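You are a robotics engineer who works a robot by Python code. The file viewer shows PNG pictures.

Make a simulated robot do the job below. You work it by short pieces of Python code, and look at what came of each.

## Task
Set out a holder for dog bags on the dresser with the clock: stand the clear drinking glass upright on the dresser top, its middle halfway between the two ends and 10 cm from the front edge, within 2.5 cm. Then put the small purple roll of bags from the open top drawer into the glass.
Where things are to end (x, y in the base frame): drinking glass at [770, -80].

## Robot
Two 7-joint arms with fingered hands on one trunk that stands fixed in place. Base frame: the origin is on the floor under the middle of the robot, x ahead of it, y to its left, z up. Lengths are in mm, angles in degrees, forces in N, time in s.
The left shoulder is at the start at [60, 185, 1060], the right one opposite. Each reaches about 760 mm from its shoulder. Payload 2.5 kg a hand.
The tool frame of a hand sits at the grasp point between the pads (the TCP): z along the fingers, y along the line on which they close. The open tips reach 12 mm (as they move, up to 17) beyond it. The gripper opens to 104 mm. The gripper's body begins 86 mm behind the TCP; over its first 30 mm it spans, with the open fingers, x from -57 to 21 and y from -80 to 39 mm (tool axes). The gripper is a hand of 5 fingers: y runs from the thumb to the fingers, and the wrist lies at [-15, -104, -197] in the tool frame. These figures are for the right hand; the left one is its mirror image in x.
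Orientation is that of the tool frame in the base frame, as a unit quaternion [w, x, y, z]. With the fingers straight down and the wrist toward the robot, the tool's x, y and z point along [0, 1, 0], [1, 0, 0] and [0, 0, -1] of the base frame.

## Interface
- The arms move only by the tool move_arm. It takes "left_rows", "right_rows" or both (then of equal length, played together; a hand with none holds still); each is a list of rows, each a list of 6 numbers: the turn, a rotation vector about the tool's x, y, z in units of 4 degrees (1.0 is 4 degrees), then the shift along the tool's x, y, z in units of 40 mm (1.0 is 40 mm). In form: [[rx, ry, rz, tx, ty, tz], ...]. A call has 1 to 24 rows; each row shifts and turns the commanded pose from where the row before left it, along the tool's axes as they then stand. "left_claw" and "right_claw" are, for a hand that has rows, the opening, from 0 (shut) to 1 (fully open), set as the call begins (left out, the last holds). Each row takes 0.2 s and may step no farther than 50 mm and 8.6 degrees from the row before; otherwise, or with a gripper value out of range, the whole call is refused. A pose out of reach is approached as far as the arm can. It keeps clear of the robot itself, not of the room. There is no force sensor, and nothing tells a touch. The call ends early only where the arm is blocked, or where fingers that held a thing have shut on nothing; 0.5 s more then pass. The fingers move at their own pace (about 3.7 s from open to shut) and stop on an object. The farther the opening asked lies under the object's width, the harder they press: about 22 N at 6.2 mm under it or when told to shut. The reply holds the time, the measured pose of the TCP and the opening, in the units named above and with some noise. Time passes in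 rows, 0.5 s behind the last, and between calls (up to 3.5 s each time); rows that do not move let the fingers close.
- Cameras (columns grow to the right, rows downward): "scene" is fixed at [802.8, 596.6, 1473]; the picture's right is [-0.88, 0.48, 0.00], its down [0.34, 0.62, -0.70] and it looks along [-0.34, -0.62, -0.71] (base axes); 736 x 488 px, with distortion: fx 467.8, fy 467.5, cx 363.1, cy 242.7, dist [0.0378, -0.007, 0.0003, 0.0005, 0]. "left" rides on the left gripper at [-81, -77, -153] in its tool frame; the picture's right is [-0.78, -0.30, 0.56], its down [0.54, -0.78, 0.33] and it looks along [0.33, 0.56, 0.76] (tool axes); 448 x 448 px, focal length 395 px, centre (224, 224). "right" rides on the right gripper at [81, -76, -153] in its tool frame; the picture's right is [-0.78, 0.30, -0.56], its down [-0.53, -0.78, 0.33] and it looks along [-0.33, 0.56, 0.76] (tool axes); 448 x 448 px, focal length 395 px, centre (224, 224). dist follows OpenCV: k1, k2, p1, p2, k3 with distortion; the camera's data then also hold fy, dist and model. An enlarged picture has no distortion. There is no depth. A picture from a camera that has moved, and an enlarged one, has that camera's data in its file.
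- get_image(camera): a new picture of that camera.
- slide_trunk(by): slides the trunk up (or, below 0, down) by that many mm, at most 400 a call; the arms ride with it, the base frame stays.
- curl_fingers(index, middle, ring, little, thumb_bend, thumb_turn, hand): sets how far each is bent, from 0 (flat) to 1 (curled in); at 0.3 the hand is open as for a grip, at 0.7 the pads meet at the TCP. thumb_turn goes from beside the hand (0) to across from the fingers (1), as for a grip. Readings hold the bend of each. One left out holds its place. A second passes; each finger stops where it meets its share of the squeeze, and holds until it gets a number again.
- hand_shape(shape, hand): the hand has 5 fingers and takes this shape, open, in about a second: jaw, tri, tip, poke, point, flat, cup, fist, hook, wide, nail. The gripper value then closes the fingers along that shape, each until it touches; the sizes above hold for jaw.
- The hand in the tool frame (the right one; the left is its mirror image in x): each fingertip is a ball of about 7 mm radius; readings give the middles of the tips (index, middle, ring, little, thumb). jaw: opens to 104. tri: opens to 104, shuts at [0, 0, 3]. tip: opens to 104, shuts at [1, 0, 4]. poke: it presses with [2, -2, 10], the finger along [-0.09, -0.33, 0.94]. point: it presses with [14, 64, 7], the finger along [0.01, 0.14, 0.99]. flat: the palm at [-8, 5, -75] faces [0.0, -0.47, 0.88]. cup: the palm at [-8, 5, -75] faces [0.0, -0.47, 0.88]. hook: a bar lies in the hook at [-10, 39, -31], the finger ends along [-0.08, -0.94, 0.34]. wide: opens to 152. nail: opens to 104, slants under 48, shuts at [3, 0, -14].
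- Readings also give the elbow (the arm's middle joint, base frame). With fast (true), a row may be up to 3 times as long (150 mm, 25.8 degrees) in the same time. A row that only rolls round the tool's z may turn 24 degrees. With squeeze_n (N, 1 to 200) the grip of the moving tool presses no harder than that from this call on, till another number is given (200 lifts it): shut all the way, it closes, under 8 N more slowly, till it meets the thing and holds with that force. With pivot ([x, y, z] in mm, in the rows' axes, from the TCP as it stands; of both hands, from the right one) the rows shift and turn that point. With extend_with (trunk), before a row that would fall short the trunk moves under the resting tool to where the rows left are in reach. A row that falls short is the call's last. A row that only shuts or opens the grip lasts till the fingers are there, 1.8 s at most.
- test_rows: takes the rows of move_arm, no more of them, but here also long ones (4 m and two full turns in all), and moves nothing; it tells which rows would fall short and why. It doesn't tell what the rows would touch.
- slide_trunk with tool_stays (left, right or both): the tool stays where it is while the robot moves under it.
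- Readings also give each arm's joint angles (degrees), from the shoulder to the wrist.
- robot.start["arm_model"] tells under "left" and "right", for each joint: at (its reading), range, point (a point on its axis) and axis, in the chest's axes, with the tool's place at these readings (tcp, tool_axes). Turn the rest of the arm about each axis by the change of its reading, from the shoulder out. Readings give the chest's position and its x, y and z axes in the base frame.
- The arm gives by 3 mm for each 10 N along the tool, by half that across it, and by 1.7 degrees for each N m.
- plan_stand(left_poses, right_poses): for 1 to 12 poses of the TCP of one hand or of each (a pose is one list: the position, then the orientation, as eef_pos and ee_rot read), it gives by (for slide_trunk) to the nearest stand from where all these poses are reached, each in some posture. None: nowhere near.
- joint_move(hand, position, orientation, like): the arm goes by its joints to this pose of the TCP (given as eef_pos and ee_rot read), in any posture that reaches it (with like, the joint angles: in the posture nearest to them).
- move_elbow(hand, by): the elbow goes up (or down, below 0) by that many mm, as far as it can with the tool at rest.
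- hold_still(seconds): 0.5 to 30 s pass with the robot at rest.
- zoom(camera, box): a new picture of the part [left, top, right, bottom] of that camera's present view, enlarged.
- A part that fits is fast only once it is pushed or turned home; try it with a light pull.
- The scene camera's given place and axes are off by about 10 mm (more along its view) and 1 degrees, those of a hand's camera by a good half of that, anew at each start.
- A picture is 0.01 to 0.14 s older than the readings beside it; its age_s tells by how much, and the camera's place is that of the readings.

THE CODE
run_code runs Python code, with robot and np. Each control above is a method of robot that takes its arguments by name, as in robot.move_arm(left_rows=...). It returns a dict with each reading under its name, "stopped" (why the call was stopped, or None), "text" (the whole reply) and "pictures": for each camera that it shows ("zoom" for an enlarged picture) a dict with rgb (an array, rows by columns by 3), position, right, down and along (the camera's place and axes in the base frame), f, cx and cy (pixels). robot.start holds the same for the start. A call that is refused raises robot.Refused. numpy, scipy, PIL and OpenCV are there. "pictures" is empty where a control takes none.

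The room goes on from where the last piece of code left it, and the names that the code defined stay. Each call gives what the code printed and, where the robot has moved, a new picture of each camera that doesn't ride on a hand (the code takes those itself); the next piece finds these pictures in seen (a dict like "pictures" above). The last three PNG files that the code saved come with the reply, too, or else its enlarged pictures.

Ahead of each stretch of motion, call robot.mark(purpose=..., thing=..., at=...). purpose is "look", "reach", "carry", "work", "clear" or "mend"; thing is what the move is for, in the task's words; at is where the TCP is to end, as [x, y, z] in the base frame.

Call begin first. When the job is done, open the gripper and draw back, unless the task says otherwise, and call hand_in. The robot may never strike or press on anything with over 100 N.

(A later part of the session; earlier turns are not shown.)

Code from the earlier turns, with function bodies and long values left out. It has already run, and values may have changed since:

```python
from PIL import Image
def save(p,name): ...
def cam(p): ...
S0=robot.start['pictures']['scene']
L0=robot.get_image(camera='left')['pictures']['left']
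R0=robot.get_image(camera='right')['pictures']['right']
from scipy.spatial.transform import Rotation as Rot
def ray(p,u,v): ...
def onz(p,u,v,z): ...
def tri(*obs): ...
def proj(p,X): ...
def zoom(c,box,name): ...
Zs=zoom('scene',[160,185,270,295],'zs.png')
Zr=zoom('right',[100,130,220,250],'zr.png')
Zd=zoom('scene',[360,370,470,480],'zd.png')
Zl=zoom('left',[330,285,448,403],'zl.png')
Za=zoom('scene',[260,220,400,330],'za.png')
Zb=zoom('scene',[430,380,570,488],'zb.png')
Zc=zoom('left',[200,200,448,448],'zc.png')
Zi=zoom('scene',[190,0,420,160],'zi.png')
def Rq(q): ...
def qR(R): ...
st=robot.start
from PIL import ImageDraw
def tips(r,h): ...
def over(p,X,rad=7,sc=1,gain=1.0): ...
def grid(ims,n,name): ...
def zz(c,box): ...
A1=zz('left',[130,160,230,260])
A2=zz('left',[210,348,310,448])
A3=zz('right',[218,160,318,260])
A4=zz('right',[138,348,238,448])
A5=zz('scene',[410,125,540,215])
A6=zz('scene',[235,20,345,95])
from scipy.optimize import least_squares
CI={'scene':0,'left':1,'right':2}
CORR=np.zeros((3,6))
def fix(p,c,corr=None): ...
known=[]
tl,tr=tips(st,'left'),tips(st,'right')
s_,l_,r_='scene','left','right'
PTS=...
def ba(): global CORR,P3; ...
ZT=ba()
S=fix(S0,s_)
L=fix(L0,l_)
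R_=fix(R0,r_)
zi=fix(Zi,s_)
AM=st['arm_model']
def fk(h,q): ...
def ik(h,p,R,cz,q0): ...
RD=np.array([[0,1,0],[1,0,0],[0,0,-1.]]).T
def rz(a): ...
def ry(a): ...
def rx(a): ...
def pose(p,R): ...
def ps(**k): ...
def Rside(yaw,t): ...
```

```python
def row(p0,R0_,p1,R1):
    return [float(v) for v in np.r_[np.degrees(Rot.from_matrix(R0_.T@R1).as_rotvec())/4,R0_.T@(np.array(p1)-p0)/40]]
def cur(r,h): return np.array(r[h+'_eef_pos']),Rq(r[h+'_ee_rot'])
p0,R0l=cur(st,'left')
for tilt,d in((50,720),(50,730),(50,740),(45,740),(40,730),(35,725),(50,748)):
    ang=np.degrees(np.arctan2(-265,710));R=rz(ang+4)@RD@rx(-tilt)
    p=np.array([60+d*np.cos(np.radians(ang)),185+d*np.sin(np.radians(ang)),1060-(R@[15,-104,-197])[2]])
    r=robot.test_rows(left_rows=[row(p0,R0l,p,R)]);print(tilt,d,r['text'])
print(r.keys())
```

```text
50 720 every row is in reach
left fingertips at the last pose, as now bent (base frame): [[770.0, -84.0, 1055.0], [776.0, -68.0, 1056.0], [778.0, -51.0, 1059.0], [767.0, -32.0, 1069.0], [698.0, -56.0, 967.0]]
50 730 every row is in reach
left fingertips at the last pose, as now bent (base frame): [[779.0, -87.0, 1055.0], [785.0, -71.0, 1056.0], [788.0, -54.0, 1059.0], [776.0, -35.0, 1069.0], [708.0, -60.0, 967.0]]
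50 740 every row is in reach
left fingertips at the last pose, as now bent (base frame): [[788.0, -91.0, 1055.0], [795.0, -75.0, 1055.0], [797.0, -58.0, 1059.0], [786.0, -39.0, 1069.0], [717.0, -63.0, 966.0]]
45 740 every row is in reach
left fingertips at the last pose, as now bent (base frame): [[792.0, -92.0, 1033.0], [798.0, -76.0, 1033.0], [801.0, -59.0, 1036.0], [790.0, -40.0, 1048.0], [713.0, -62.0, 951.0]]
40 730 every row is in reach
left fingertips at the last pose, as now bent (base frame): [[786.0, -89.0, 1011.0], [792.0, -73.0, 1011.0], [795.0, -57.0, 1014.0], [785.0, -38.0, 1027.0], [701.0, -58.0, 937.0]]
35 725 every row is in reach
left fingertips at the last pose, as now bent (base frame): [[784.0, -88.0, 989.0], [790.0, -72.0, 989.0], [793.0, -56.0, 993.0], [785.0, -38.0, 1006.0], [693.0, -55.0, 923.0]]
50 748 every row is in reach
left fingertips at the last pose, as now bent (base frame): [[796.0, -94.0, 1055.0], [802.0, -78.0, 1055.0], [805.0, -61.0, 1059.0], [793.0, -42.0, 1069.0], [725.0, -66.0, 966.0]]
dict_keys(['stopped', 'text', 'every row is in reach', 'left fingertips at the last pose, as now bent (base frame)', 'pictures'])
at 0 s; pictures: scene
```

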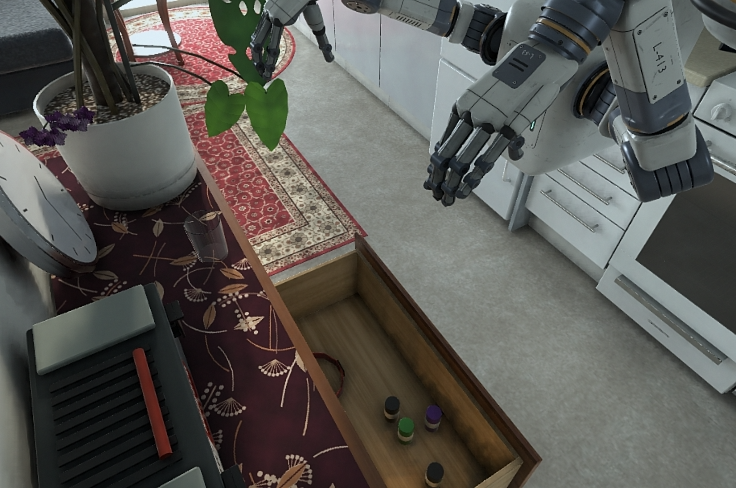

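```python
for p,u,v in[(Zs,375,0),(Zs,652,486),(Za,0,75),(Za,231,486),(Zd,0,92),(Zd,225,486)]:print(onz(fix(p,s_),u,v,ZT).round(1))
def circ(c,r,n=60):
    a=np.linspace(0,2*np.pi,n);return np.array(c)+np.c_[r*np.cos(a),r*np.sin(a),0*a]
def lines(p,Ls,gain=1.5,sc=1):
    im=Image.fromarray((255*(p['rgb']/255.)**(1/gain)).astype(np.uint8)).resize((p['rgb'].shape[1]*sc,p['rgb'].shape[0]*sc),Image.LANCZOS);d=ImageDraw.Draw(im)
    for X in Ls:
        for u,v in proj(p,X)*sc:d.ellipse([u-.7,v-.7,u+.7,v+.7],fill=(0,255,0))
    return im
G=[circ([745,-142,850],35),circ([745,-142,ZT],30)]
Pp=[circ([486.7,313.5,600],15,30),circ([486.7,313.5,538],15,30)]
grid([lines(fix(Zs,s_),G),lines(fix(Zr,r_),G),lines(fix(Zd,s_),Pp),lines(fix(Zl,l_),Pp)],2,'a.png')
from scipy.spatial.transform import Slerp
def slerp(Ra,Rb,s):return Slerp([0,1],Rot.from_matrix([Ra,Rb]))(float(np.clip(s,0,1))).as_matrix()
def bez(P,s):
    P=[np.array(p,float) for p in P]
    while len(P)>1:P=[a+(b-a)*s for a,b in zip(P,P[1:])]
    return P[0]
def rows_of(p0,R0,poses):
    out=[]
    for p,R in poses: out.append(row(p0,R0,p,R));p0,R0=np.array(p),R
    o=np.array(out);print('max step',np.linalg.norm(o[:,3:],axis=1).max()*40,'turn',np.linalg.norm(o[:,:3],axis=1).max()*4)
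    return out
p0,R0r=cur(st,'right');p0=p0-[0,0,200]
Rg=Rside(33,72);pg=np.array([745,-142,824.]);ppre=pg-Rg[:,2]*75
print(ppre)
q=np.array(AM['right']['at'])
for s in np.linspace(0,1,13):
    p=bez([p0,ppre-Rg[:,2]*60,ppre],s);R=slerp(R0r,Rg,s)
    q,e,P=ik('right',p,R,860,q);print(q.round(),round(e,1),'elbow',P[3].round(),'wrist',P[5].round(),'back',(p+R@[-58,74,-30]).round())
for p,R in((pg,Rg),([761,-77,824],Rside(38,72))):
    q,e,P=ik('right',np.array(p),R,860,q);print(q.round(),round(e,1),P[3].round(),P[5].round())
```

```text
[ 668.3 -364.9  755.8]
[665.6  26.1 755.8]
[ 666.7 -157.4  755.8]
[666.  118.2 755.8]
[666.  252.8 755.8]
[664.5 409.5 755.8]
[ 685.17826685 -180.84868775  847.17627458]
[ 109.   31.  -63.   80. -108.  104. -137.] 0.0 elbow [ 284. -311.  947.] wrist [ 410. -151. 1111.] back [ 588. -194.  943.]
[ 106.   35.  -62.   81. -110.   98. -133.] 0.0 elbow [ 280. -324.  933.] wrist [ 418. -174. 1095.] back [ 602. -214.  933.]
[ 103.   38.  -61.   82. -112.   93. -129.] 0.0 elbow [ 277. -336.  919.] wrist [ 425. -193. 1079.] back [ 615. -232.  923.]
[  99.   40.  -60.   83. -115.   88. -125.] 0.0 elbow [ 273. -346.  905.] wrist [ 431. -209. 1061.] back [ 626. -247.  912.]
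[  96.   42.  -59.   84. -117.   83. -119.] 0.0 elbow [ 269. -354.  892.] wrist [ 437. -222. 1043.] back [ 636. -260.  900.]
[  93.   44.  -58.   85. -120.   77. -113.] 0.0 elbow [ 266. -360.  880.] wrist [ 441. -231. 1024.] back [ 645. -270.  888.]
[  89.   45.  -57.   86. -123.   72. -106.] 0.0 elbow [ 263. -364.  867.] wrist [ 445. -237. 1005.] back [ 653. -278.  875.]
[  86.   46.  -56.   87. -128.   68.  -98.] 0.0 elbow [ 261. -366.  856.] wrist [ 449. -239.  985.] back [ 660. -283.  863.]
[  82.   45.  -55.   88. -133.   64.  -90.] 0.0 elbow [ 261. -366.  844.] wrist [ 452. -238.  966.] back [ 667. -285.  850.]
[  79.   45.  -54.   88. -140.   62.  -81.] 0.0 elbow [ 262. -363.  831.] wrist [ 456. -233.  947.] back [ 672. -285.  837.]
[  75.   43.  -53.   89. -147.   60.  -71.] 0.0 elbow [ 264. -358.  819.] wrist [ 459. -224.  928.] back [ 678. -282.  825.]
[  72.   41.  -52.   89. -155.   59.  -61.] 0.0 elbow [ 268. -350.  805.] wrist [ 463. -213.  910.] back [ 682. -276.  813.]
[  69.   38.  -50.   88. -163.   59.  -52.] 0.0 elbow [ 272. -338.  792.] wrist [ 467. -198.  894.] back [ 687. -268.  801.]
[  80.   27.  -68.   65. -164.   48.  -42.] 0.0 [ 307. -290.  823.] [ 527. -159.  871.]
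[  82.   16.  -69.   54. -163.   42.  -44.] 0.0 [ 323. -243.  830.] [ 545. -113.  871.]
at 0 s; pictures: a.png
```

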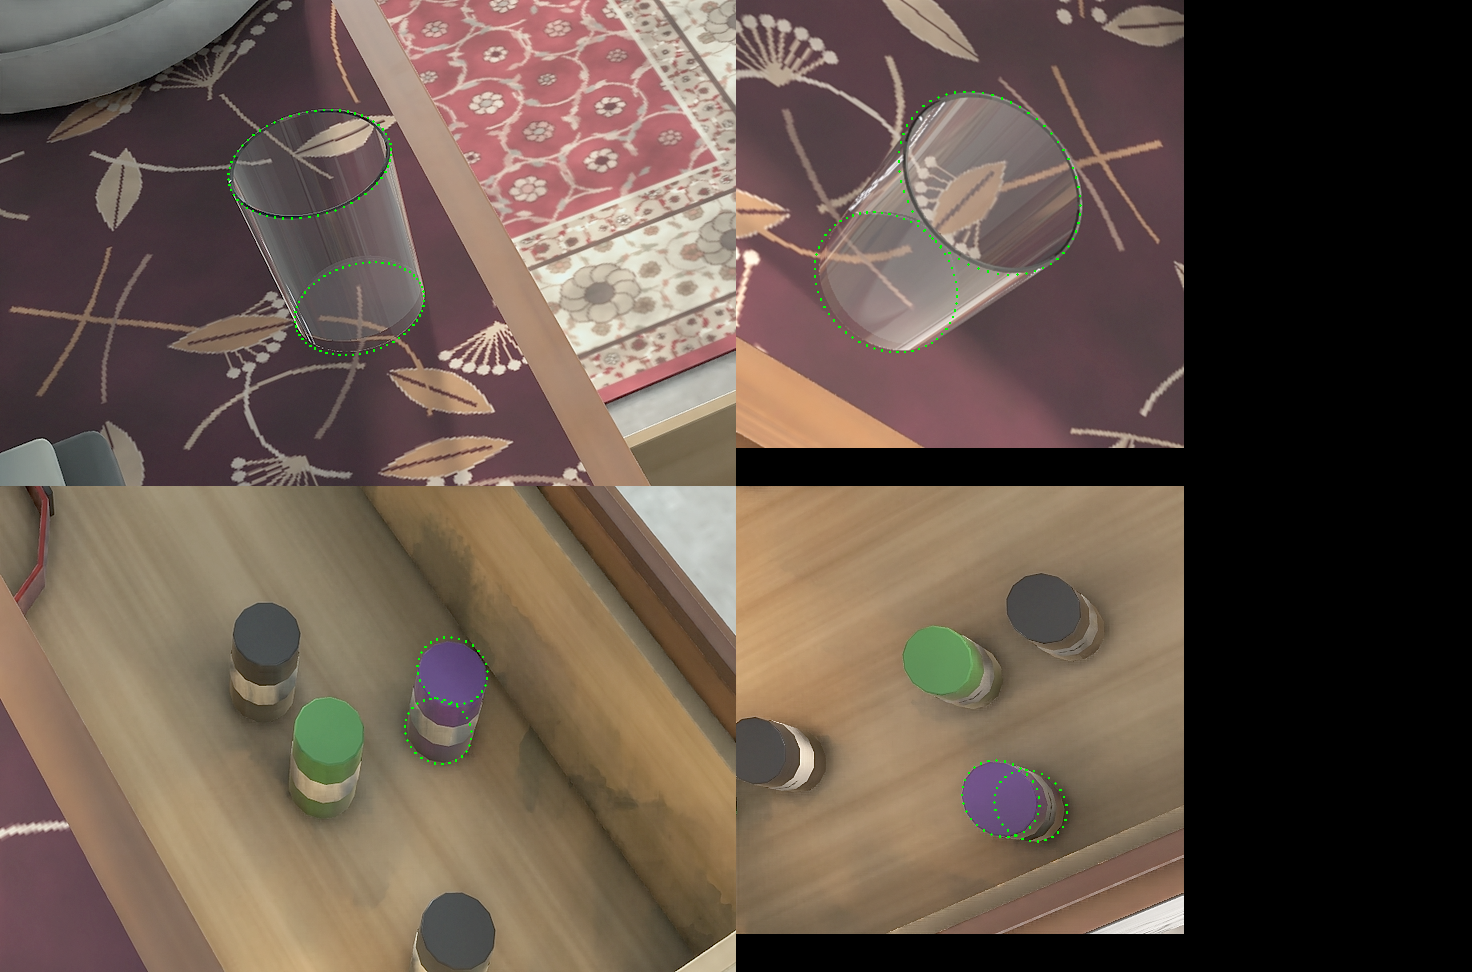

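```python
robot.mark(purpose='reach',thing='clear drinking glass',at=[745,-142,824])
r=robot.slide_trunk(by=-200);print(r['text'])
p0,R0r=cur(r,'right')
Rg=Rside(33,72);pg=np.array([745,-142,824.]);ppre=np.array([668,-167,842.])
N=14
poses=[(bez([p0,[590,-135,850],ppre],s),slerp(R0r,Rg,s)) for s in np.linspace(0,1,N+1)[1:]]
HP=np.array([[14,70,-30],[-50,68,-35],[20,45,-75],[-55,35,-80],[20,0,-110],[-50,0,-110],[6,66,8],[-43,64,-15]])
for p,R in poses[1::2]:print((p+HP@R.T)[:4].round().tolist())
rr=rows_of(p0,R0r,poses+[(pg-Rg[:,2]*40,Rg),(pg,Rg),([753,-110,834],Rside(35,72)),([761,-77,824],Rside(37,72))])
print(robot.test_rows(right_rows=rr)['text'])
L1=robot.get_image(camera='left')['pictures']['left'];R1=robot.get_image(camera='right')['pictures']['right']
grid([lines(fix(L1,l_),Pp,sc=2,gain=1.1),lines(fix(R1,r_),G,sc=2,gain=1.1)],2,'a.png')
```

```text
time_s: 3.1
left_eef_pos: [473.7, 280.6, 952.3]
left_ee_rot: [0.001, 0.707, 0.708, 0.0]
left_finger_gap: 103.8
left_shape: jaw
left_bend: [0.3, 0.3, 0.3, 0.3, 0.3, 0.97]
left_fingertips: [[-5.4, 57.3, 3.0], [11.5, 59.0, 3.7], [29.2, 60.0, 0.8], [43.2, 56.2, -18.8], [0.3, -59.0, 0.9]]
left_joint angles: [105.8, 44.9, -44.1, 77.8, 66.9, -115.2, 21.5]
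left_elbow: [251.6, 367.4, 926.3]
right_eef_pos: [513.2, -134.0, 914.6]
right_ee_rot: [0.0, 0.707, 0.707, 0.0]
right_finger_gap: 103.9
right_shape: jaw
right_bend: [0.3, 0.3, 0.3, 0.3, 0.3, 0.97]
right_fingertips: [[6.9, 58.0, 3.2], [-10.8, 58.9, 3.6], [-27.2, 59.1, -0.2], [-42.8, 56.8, -18.5], [-0.3, -59.7, 1.4]]
right_joint angles: [109.1, 31.3, -63.1, 80.2, -108.5, 103.8, -136.9]
right_elbow: [283.4, -312.3, 946.9]
trunk travel left (down, up): [-255.0, 685.0]
chest position: [0.3, 0.1, 860.9]
chest axes: [[1.0, 0.0, 0.0], [0.0, 1.0, 0.0], [0.0, 0.0, 1.0]]
[[603.0, -135.0, 935.0], [593.0, -198.0, 929.0], [575.0, -133.0, 978.0], [556.0, -206.0, 969.0]]
[[621.0, -152.0, 924.0], [604.0, -211.0, 907.0], [588.0, -153.0, 965.0], [562.0, -220.0, 943.0]]
[[636.0, -170.0, 913.0], [615.0, -223.0, 885.0], [600.0, -173.0, 951.0], [569.0, -232.0, 916.0]]
[[650.0, -188.0, 902.0], [626.0, -233.0, 863.0], [611.0, -192.0, 935.0], [576.0, -241.0, 888.0]]
[[663.0, -206.0, 890.0], [637.0, -241.0, 842.0], [620.0, -210.0, 918.0], [585.0, -246.0, 862.0]]
[[674.0, -223.0, 877.0], [650.0, -247.0, 823.0], [629.0, -227.0, 901.0], [596.0, -248.0, 837.0]]
[[686.0, -239.0, 865.0], [664.0, -251.0, 805.0], [638.0, -240.0, 884.0], [609.0, -247.0, 814.0]]
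max step 45.6474771716549 turn 6.383636828360294
every row is in reach
right fingertips at the last pose, as now bent (base frame): [[800.0, -122.0, 828.0], [797.0, -125.0, 812.0], [790.0, -131.0, 797.0], [771.0, -143.0, 788.0], [727.0, -30.0, 823.0]]
at 3 s; pictures: scene, a.png
```

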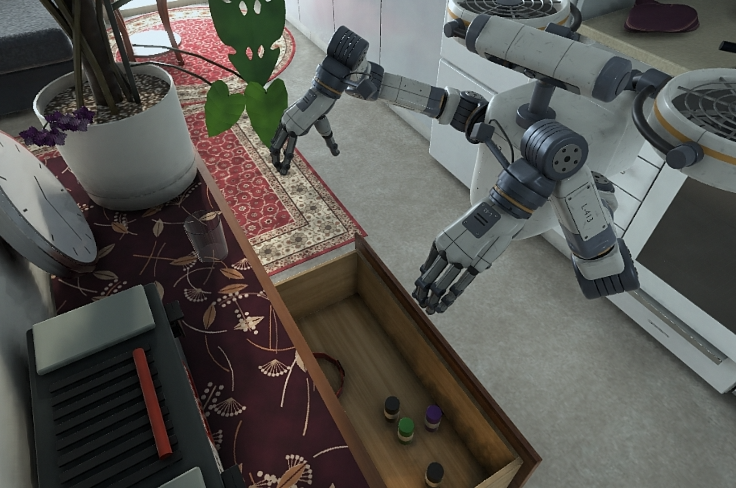

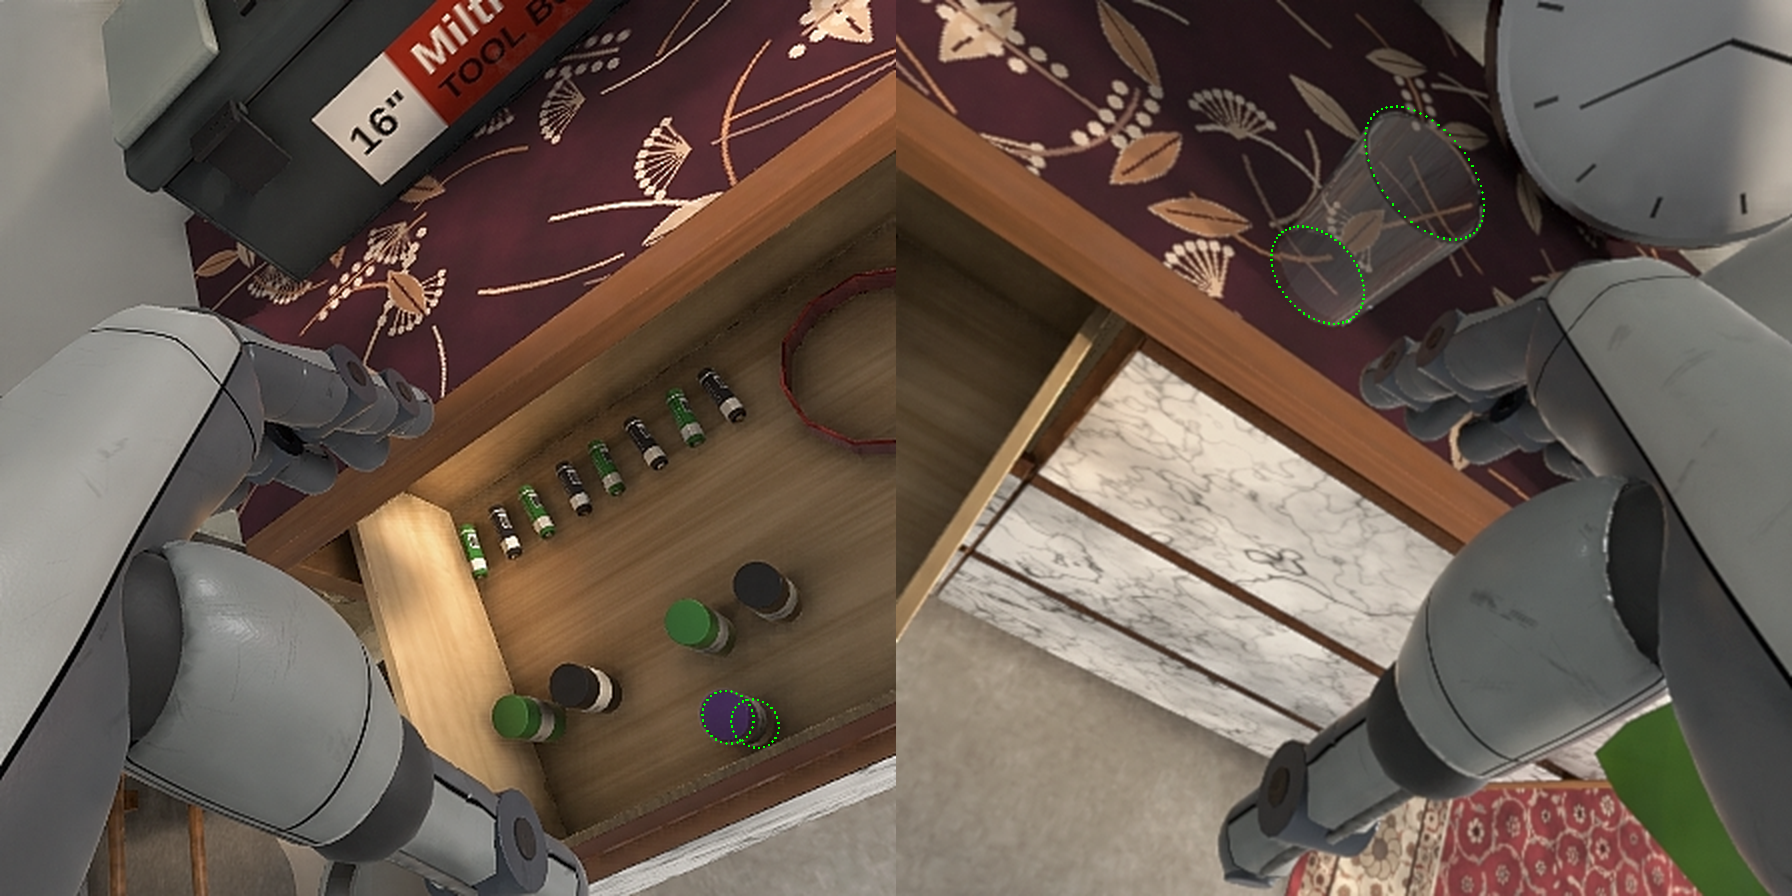

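```python
Zk=zz('scene',[420,100,600,230]);over(fix(Zk,s_),np.array([L1['position']]),rad=20,gain=1.4).save('k.png')
Zl1=zz('left',[310,270,430,390])
r=robot.move_arm(right_rows=rows_of(p0,R0r,poses),right_claw=1.0);print(r['text']);cmdR=poses[-1]
R2=robot.get_image(camera='right')['pictures']['right']
lines(fix(R2,r_),G,sc=2,gain=1.3).save('a.png')
```

```text
max step 14.160409272116825 turn 6.383636828360294
time_s: 6.4
left_eef_pos: [473.5, 280.7, 952.3]
left_ee_rot: [0.001, 0.707, 0.708, 0.0]
left_finger_gap: 103.8
left_shape: jaw
left_bend: [0.3, 0.3, 0.3, 0.3, 0.3, 0.97]
left_fingertips: [[-5.4, 57.3, 3.0], [11.5, 59.0, 3.7], [29.2, 60.0, 0.8], [43.2, 56.2, -18.8], [0.3, -59.0, 0.9]]
left_joint angles: [105.7, 44.9, -44.1, 77.8, 66.9, -115.2, 21.5]
left_elbow: [251.6, 367.4, 926.3]
right_eef_pos: [668.4, -168.3, 841.0]
right_ee_rot: [-0.166, 0.776, 0.231, 0.563]
right_finger_gap: 103.9
right_shape: jaw
right_bend: [0.3, 0.3, 0.3, 0.3, 0.3, 0.97]
right_fingertips: [[6.9, 58.0, 3.2], [-10.8, 58.9, 3.6], [-27.2, 59.1, -0.2], [-42.8, 56.8, -18.5], [-0.3, -59.7, 1.4]]
right_joint angles: [69.9, 40.5, -55.4, 93.9, -163.8, 61.7, -45.8]
right_elbow: [265.2, -348.0, 796.7]
right joints allow a turn about the tool's z of: [120.0, 0.0]
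trunk travel left (down, up): [-255.0, 685.0]
chest position: [0.2, 0.1, 860.8]
chest axes: [[1.0, 0.0, 0.0001], [0.0, 1.0, 0.0], [-0.0001, 0.0, 1.0]]
at 6 s; pictures: scene, k.png, a.png
```

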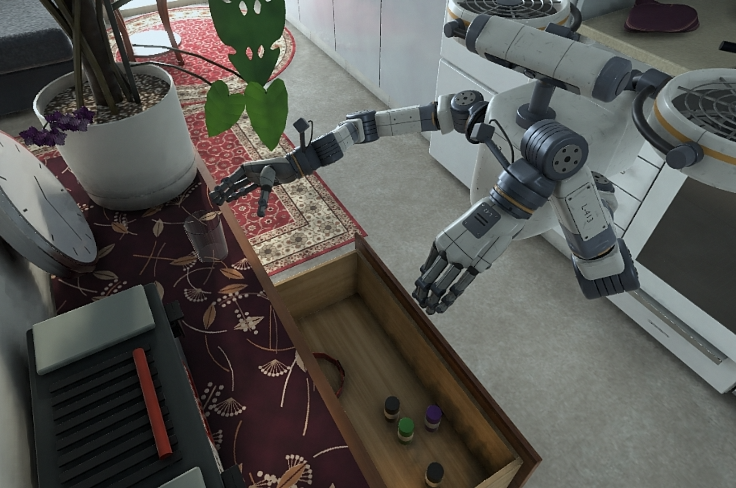

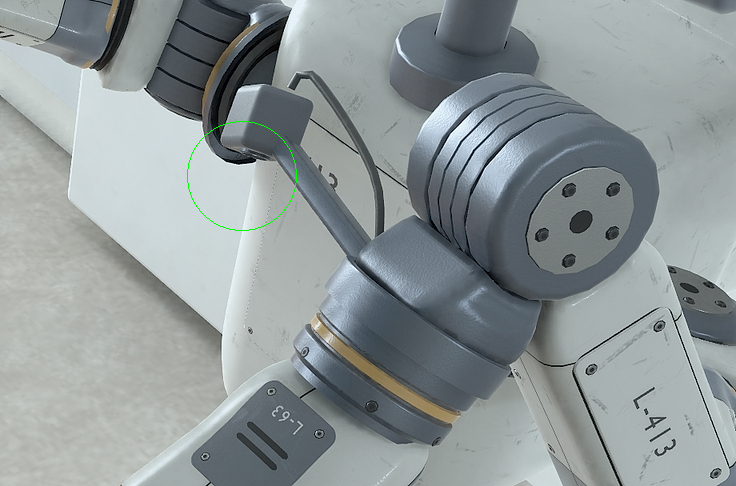

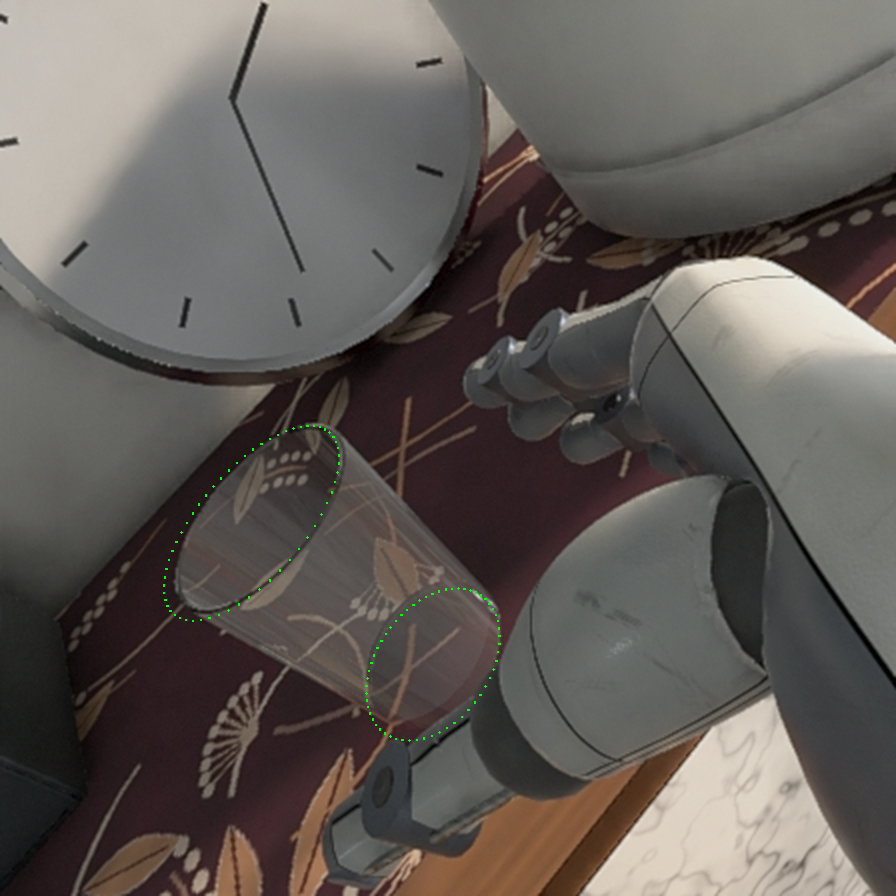

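```python
pg=np.array([746,-144,824.])
p0,Rc=cur(r,'right')
poses=[(bez([p0,pg-Rg[:,2]*30,pg],s),Rg) for s in (.22,.45,.67,.86,1)]
r=robot.move_arm(right_rows=rows_of(p0,Rc,poses),right_claw=1.0);print(r['stopped'],r['right_eef_pos'],r['right_ee_rot'])
R3=robot.get_image(camera='right')['pictures']['right']
G=[circ([745.5,-144,850],34),circ([745.5,-144,ZT],29)]
if r['stopped'] is None and np.linalg.norm(np.array(r['right_eef_pos'])-pg)<4:
    r=robot.move_arm(right_rows=[[0]*6],right_claw=0.0,squeeze_n=12)
print(r['text'])
R4=robot.get_image(camera='right')['pictures']['right']
grid([lines(fix(R3,r_),G,sc=2,gain=1.3),lines(fix(R4,r_),G,sc=2,gain=1.3)],2,'a.png')
lines(fix(zz('scene',[160,175,290,285]),s_),G).save('b.png')
```

```text
max step 22.83292181322228 turn 0.19219950932178376
None [745.3, -145.3, 823.8] [-0.169, 0.774, 0.228, 0.566]
time_s: 10.0
left_eef_pos: [473.6, 280.6, 952.3]
left_ee_rot: [0.001, 0.707, 0.708, 0.0]
left_finger_gap: 103.8
left_shape: jaw
left_bend: [0.3, 0.3, 0.3, 0.3, 0.3, 0.97]
left_fingertips: [[-5.4, 57.3, 3.0], [11.5, 59.0, 3.7], [29.2, 60.0, 0.8], [43.2, 56.2, -18.8], [0.3, -59.0, 0.9]]
left_joint angles: [105.8, 44.9, -44.1, 77.7, 66.9, -115.2, 21.5]
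left_elbow: [251.6, 367.4, 926.3]
right_eef_pos: [744.8, -145.0, 823.7]
right_ee_rot: [-0.168, 0.774, 0.228, 0.566]
right_finger_gap: 60.1
right_shape: jaw
right_bend: [0.47, 0.46, 0.49, 0.51, 0.47, 0.99]
right_fingertips: [[6.4, 37.8, 3.3], [-11.3, 37.6, 3.5], [-26.3, 35.3, 0.1], [-41.6, 34.3, -11.9], [0.4, -38.2, 3.3]]
right_joint angles: [79.0, 26.9, -66.4, 65.4, -164.6, 47.7, -42.5]
right_elbow: [306.2, -290.6, 821.2]
right joints allow a turn about the tool's z of: [60.0, 0.0]
trunk travel left (down, up): [-255.0, 685.0]
chest position: [0.3, 0.1, 860.5]
chest axes: [[1.0, 0.0, 0.0], [0.0, 1.0, 0.0], [0.0, 0.0, 1.0]]
at 10 s; pictures: scene, a.png, b.png
```

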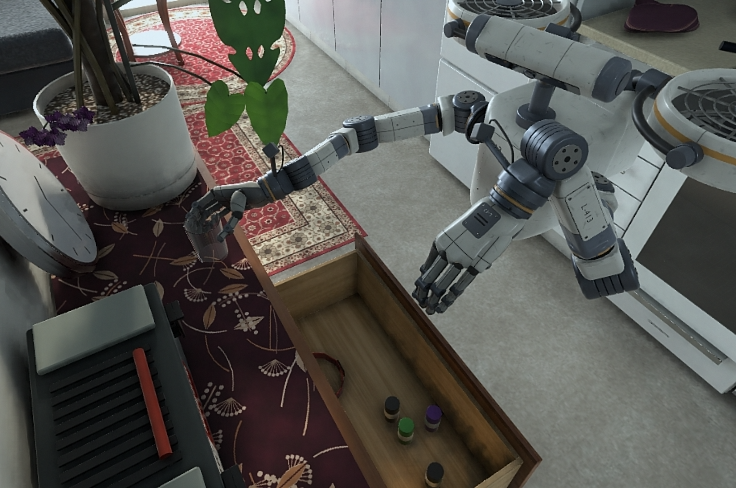

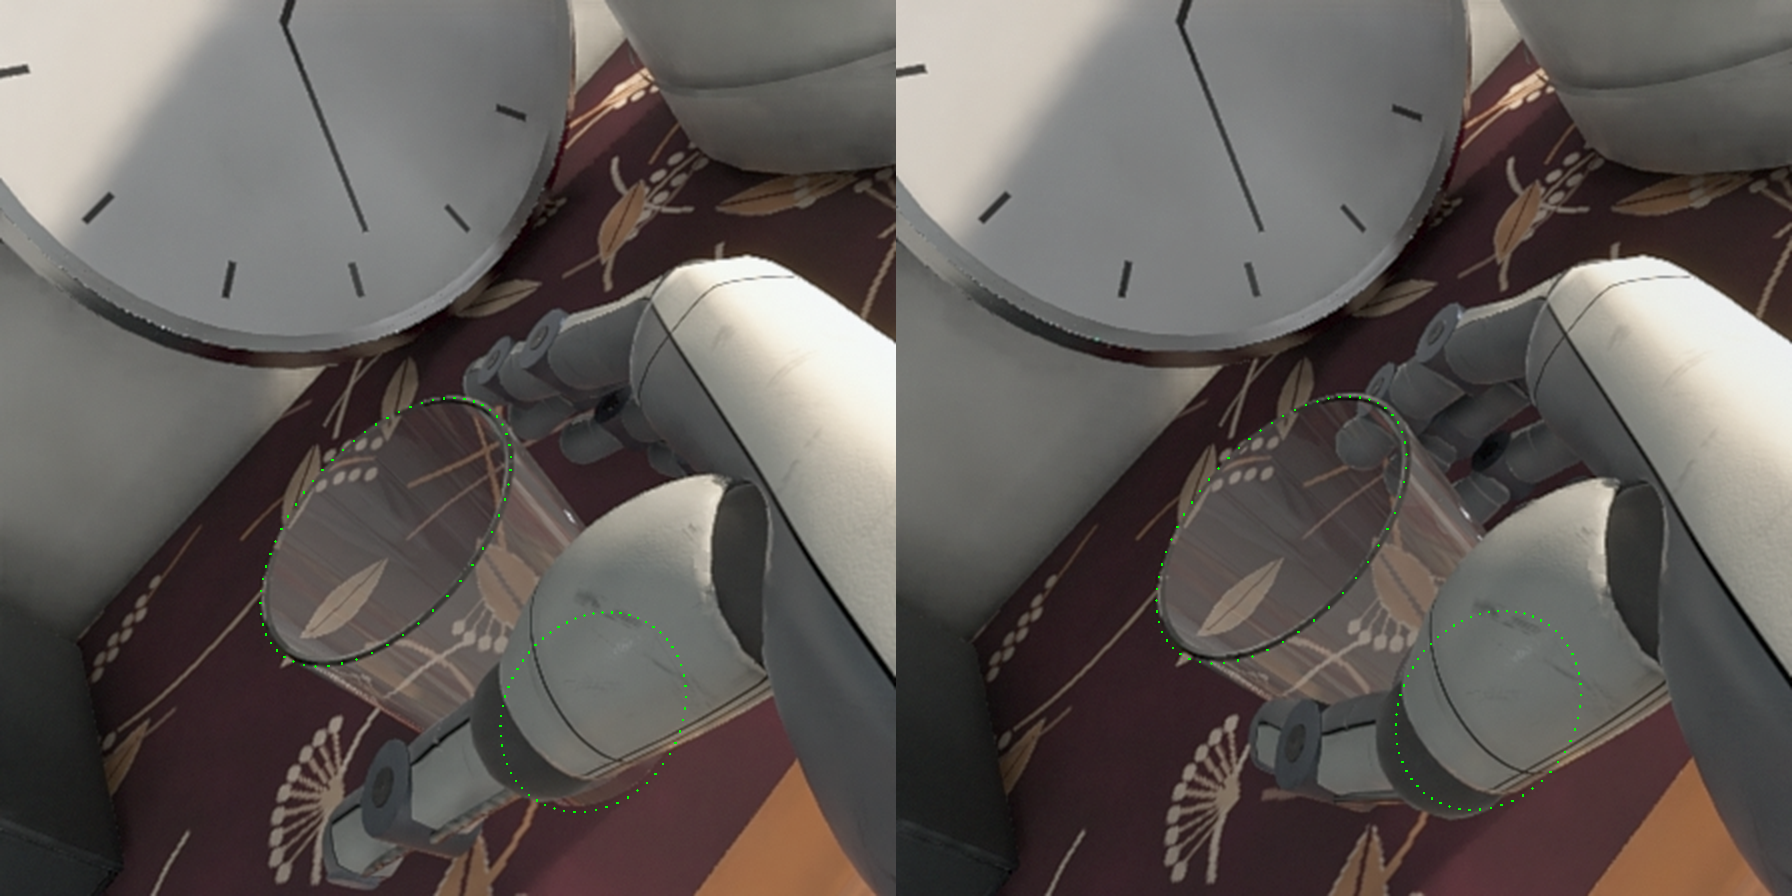

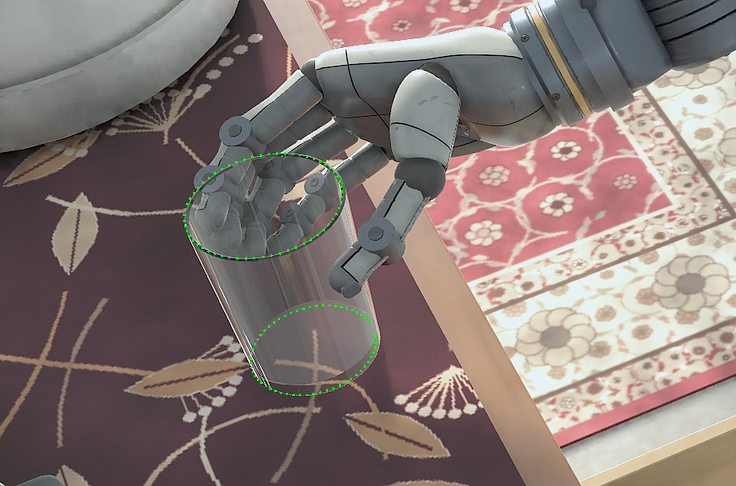

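```python
p0,Rc=cur(r,'right')
pt=p0+[15,67,0];Rt=rz(4)@Rc
robot.mark(purpose='carry',thing='clear drinking glass',at=[float(v) for v in pt])
prof=[(0,6),(.04,13),(.2,18),(.42,19),(.66,18),(.86,15),(.97,10),(1,5),(1,2),(1,-0.3)]
poses=[(p0+(pt-p0)*s+[0,0,h],slerp(Rc,Rt,s)) for s,h in prof]
rr=rows_of(p0,Rc,poses)
t=robot.test_rows(right_rows=rr)['text'];print(t)
if t.startswith('every'):
    r=robot.move_arm(right_rows=rr)
def brief(r,h):
    print('stopped',r['stopped'],'t',r['time_s'],'chest',r['chest position'])
    for k in r:
        if k.startswith(h):print(k,r[k])
brief(r,'right')
G=[circ([760.5,-77,850],34),circ([760.5,-77,ZT],29)]
R5=robot.get_image(camera='right')['pictures']['right']
lines(fix(R5,r_),G,sc=2,gain=1.3).save('a.png')
lines(fix(zz('scene',[160,195,290,305]),s_),G).save('b.png')
```

```text
max step 16.508373632796182 turn 0.9600000000000051
every row is in reach
right fingertips at the last pose, as now bent (base frame): [[788.0, -104.0, 828.0], [784.0, -107.0, 812.0], [775.0, -110.0, 798.0], [762.0, -120.0, 787.0], [740.0, -45.0, 823.0]]
stopped None t 12.3 chest [0.3, 0.1, 860.8]
right_eef_pos [761.5, -76.1, 825.9]
right_ee_rot [-0.186, 0.768, 0.254, 0.558]
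right_finger_gap 60.0
right_shape jaw
right_bend [0.47, 0.46, 0.49, 0.51, 0.47, 1.0]
right_fingertips [[6.4, 37.8, 3.3], [-11.3, 37.6, 3.5], [-27.3, 35.6, -0.5], [-42.1, 34.5, -11.9], [0.4, -38.2, 3.3]]
right_joint angles [83.5, 16.4, -72.6, 54.0, -162.6, 43.4, -40.7]
right_elbow [321.4, -244.3, 835.2]
right joints allow a turn about the tool's z of [40.0, 0.0]
at 12 s; pictures: scene, a.png, b.png
```

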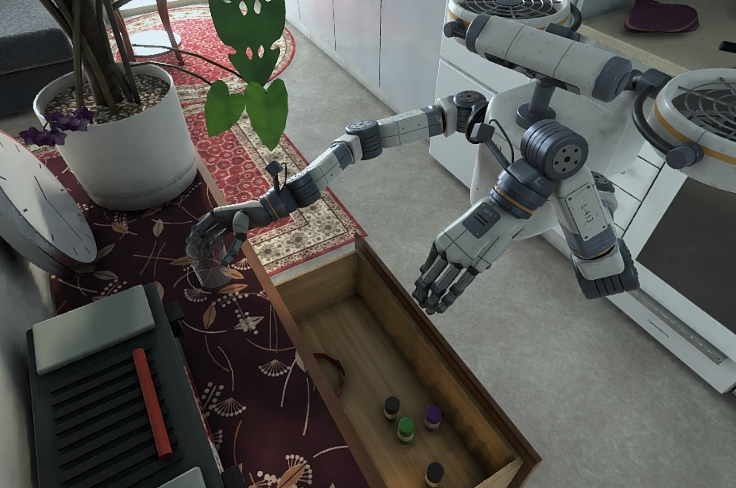

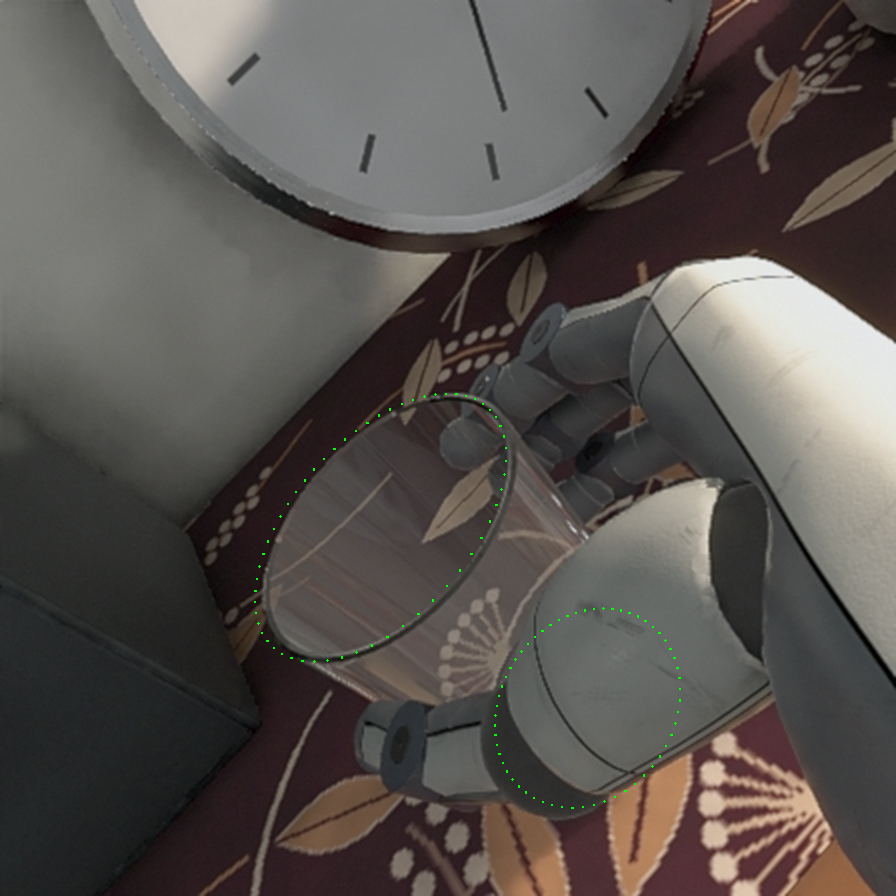

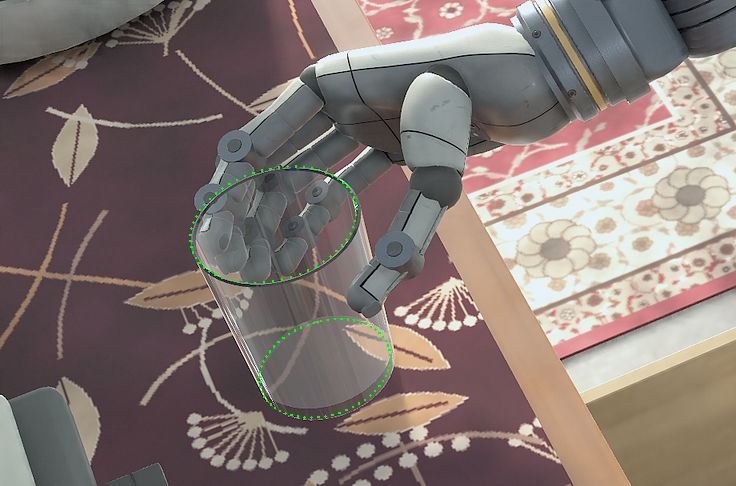

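```python
p0,Rc=cur(r,'right')
park=np.array([540,-195,750.]);Rp=Rside(30,62)
p1=p0+[0,0,-1.2]
back=np.array([np.cos(np.radians(33)),np.sin(np.radians(33)),0])
B=[p1,p1-back*110+[0,0,15],[560,-185,870],park]
ss=[.05,.12,.2,.29,.39,.5,.61,.72,.83,.93,1]
poses=[(bez(B,s),slerp(Rc,Rp,(s-.25)/.75)) for s in ss]
for p,R in poses:
    Q=p+HP@R.T;print(p.round(),'lowest',Q[Q[:,2].argmin()].round(),'maxx',Q[:,0].max().round(),'thumb-glass',np.linalg.norm((p+R@[0,-60,2])[:2]-[761,-77]).round(),'top',Q[2].round())
rr=rows_of(p1,Rc,poses)
t=robot.test_rows(right_rows=rr)['text'];print(t)
if t.startswith('every'):
    robot.mark(purpose='clear',thing='clear drinking glass',at=[float(v) for v in park])
    r=robot.move_arm(right_rows=[row(p0,Rc,p1,Rc)]+[[0]*6]*5,right_claw=1.0);brief(r,'right')
    if r['right_finger_gap']>90:
        r=robot.move_arm(right_rows=rr);brief(r,'right')
Zg=zz('scene',[160,195,290,305]);lines(fix(Zg,s_),G).save('b.png')
```

```text
[748. -85. 827.] lowest [ 749. -169.  790.] maxx 795.0 thumb-glass 63.0 top [ 722. -160.  869.]
[728. -97. 830.] lowest [ 729. -181.  794.] maxx 775.0 thumb-glass 74.0 top [ 702. -172.  873.]
[ 705. -111.  834.] lowest [ 706. -194.  797.] maxx 752.0 thumb-glass 92.0 top [ 680. -186.  876.]
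[ 680. -125.  838.] lowest [ 680. -209.  801.] maxx 726.0 thumb-glass 115.0 top [ 654. -200.  880.]
[ 652. -140.  839.] lowest [ 666. -208.  804.] maxx 698.0 thumb-glass 143.0 top [ 626. -213.  884.]
[ 624. -154.  838.] lowest [ 635. -224.  803.] maxx 669.0 thumb-glass 172.0 top [ 598. -227.  884.]
[ 598. -167.  832.] lowest [ 608. -237.  798.] maxx 642.0 thumb-glass 199.0 top [ 572. -239.  879.]
[ 575. -178.  819.] lowest [ 583. -249.  786.] maxx 619.0 thumb-glass 222.0 top [ 549. -248.  868.]
[ 557. -187.  799.] lowest [ 563. -258.  767.] maxx 600.0 thumb-glass 240.0 top [ 531. -256.  849.]
[ 545. -192.  773.] lowest [ 550. -264.  742.] maxx 588.0 thumb-glass 252.0 top [ 519. -260.  825.]
[ 540. -195.  750.] lowest [ 543. -267.  719.] maxx 582.0 thumb-glass 258.0 top [ 513. -262.  803.]
max step 32.07009901759213 turn 1.7687896260160159
every row is in reach
right fingertips at the last pose, as now bent (base frame): [[565.0, -226.0, 752.0], [558.0, -230.0, 737.0], [546.0, -234.0, 724.0], [531.0, -241.0, 717.0], [523.0, -163.0, 747.0]]
stopped None t 13.6 chest [0.3, 0.1, 860.7]
right_eef_pos [760.9, -76.2, 822.9]
right_ee_rot [-0.187, 0.768, 0.254, 0.558]
right_finger_gap 104.0
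right_shape jaw
right_bend [0.3, 0.3, 0.3, 0.32, 0.3, 0.97]
right_fingertips [[5.8, 58.8, 2.2], [-10.7, 60.0, 3.7], [-27.9, 58.4, 0.0], [-42.0, 55.1, -17.7], [0.8, -58.7, 2.2]]
right_joint angles [83.3, 16.4, -72.6, 53.9, -162.7, 43.4, -40.5]
right_elbow [326.4, -241.8, 837.0]
right joints allow a turn about the tool's z of [40.0, 0.0]
stopped None t 16.5 chest [-0.4, 0.1, 861.4]
right_eef_pos [540.6, -197.8, 747.0]
right_ee_rot [-0.136, 0.827, 0.223, 0.498]
right_finger_gap 103.7
right_shape jaw
right_bend [0.3, 0.3, 0.3, 0.32, 0.3, 0.97]
right_fingertips [[5.8, 58.8, 2.2], [-10.7, 60.0, 3.7], [-27.8, 59.7, 0.2], [-42.0, 55.1, -17.7], [0.8, -58.7, 2.2]]
right_joint angles [89.4, 64.4, -97.3, 126.8, -163.8, 71.7, -18.2]
right_elbow [194.5, -420.6, 854.3]
right joints allow a turn about the tool's z of [350.0, 0.0]
at 17 s; pictures: scene, b.png
```

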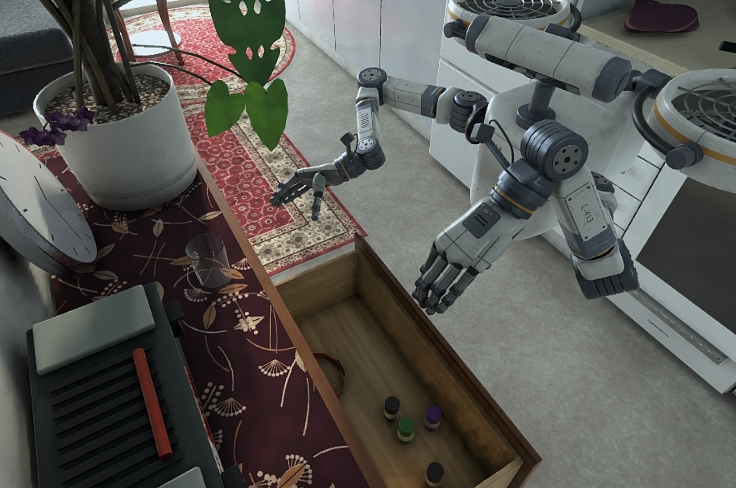

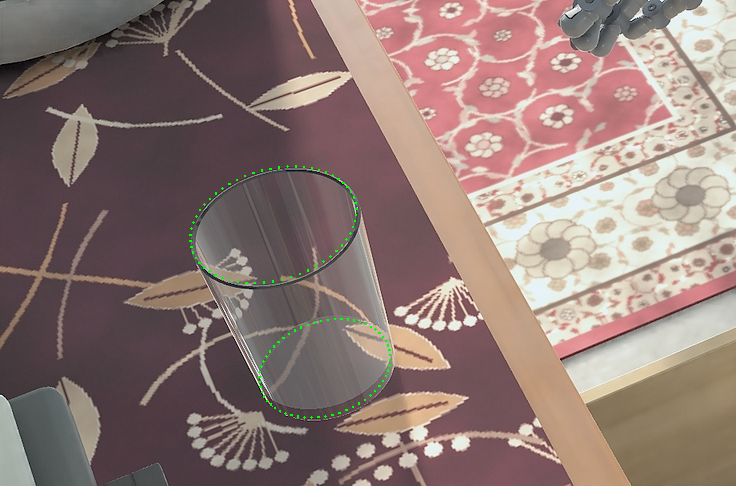

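```python
robot.mark(purpose='reach',thing='small purple roll of bags',at=[487,313,588])
r=robot.hand_shape(shape='tri',hand='left');brief(r,'left')
L2=robot.get_image(camera='left')['pictures']['left']
over(fix(L2,l_),tips(r,'left'),sc=2,gain=1.3).save('a.png')
Zt=zz('scene',[390,215,540,325]);over(fix(Zt,s_),tips(r,'left'),gain=1.5).save('b.png')
lines(fix(Zl1,l_),Pp,sc=2).save('c.png')
```

```text
stopped None t 17.4 chest [-0.4, 0.1, 861.5]
left_eef_pos [473.6, 280.6, 952.3]
left_ee_rot [0.001, 0.707, 0.708, 0.0]
left_finger_gap 102.2
left_shape tri
left_bend [0.31, 0.3, 0.94, 0.92, 0.3, 0.97]
left_fingertips [[-8.3, 57.0, 3.2], [9.6, 59.5, 4.5], [24.9, -6.3, -54.8], [36.4, -9.0, -56.3], [-0.2, -59.5, 2.2]]
left_joint angles [105.9, 44.8, -44.1, 77.6, 66.9, -115.3, 21.5]
left_elbow [250.1, 365.5, 927.8]
at 17 s; pictures: scene, a.png, b.png, c.png
```

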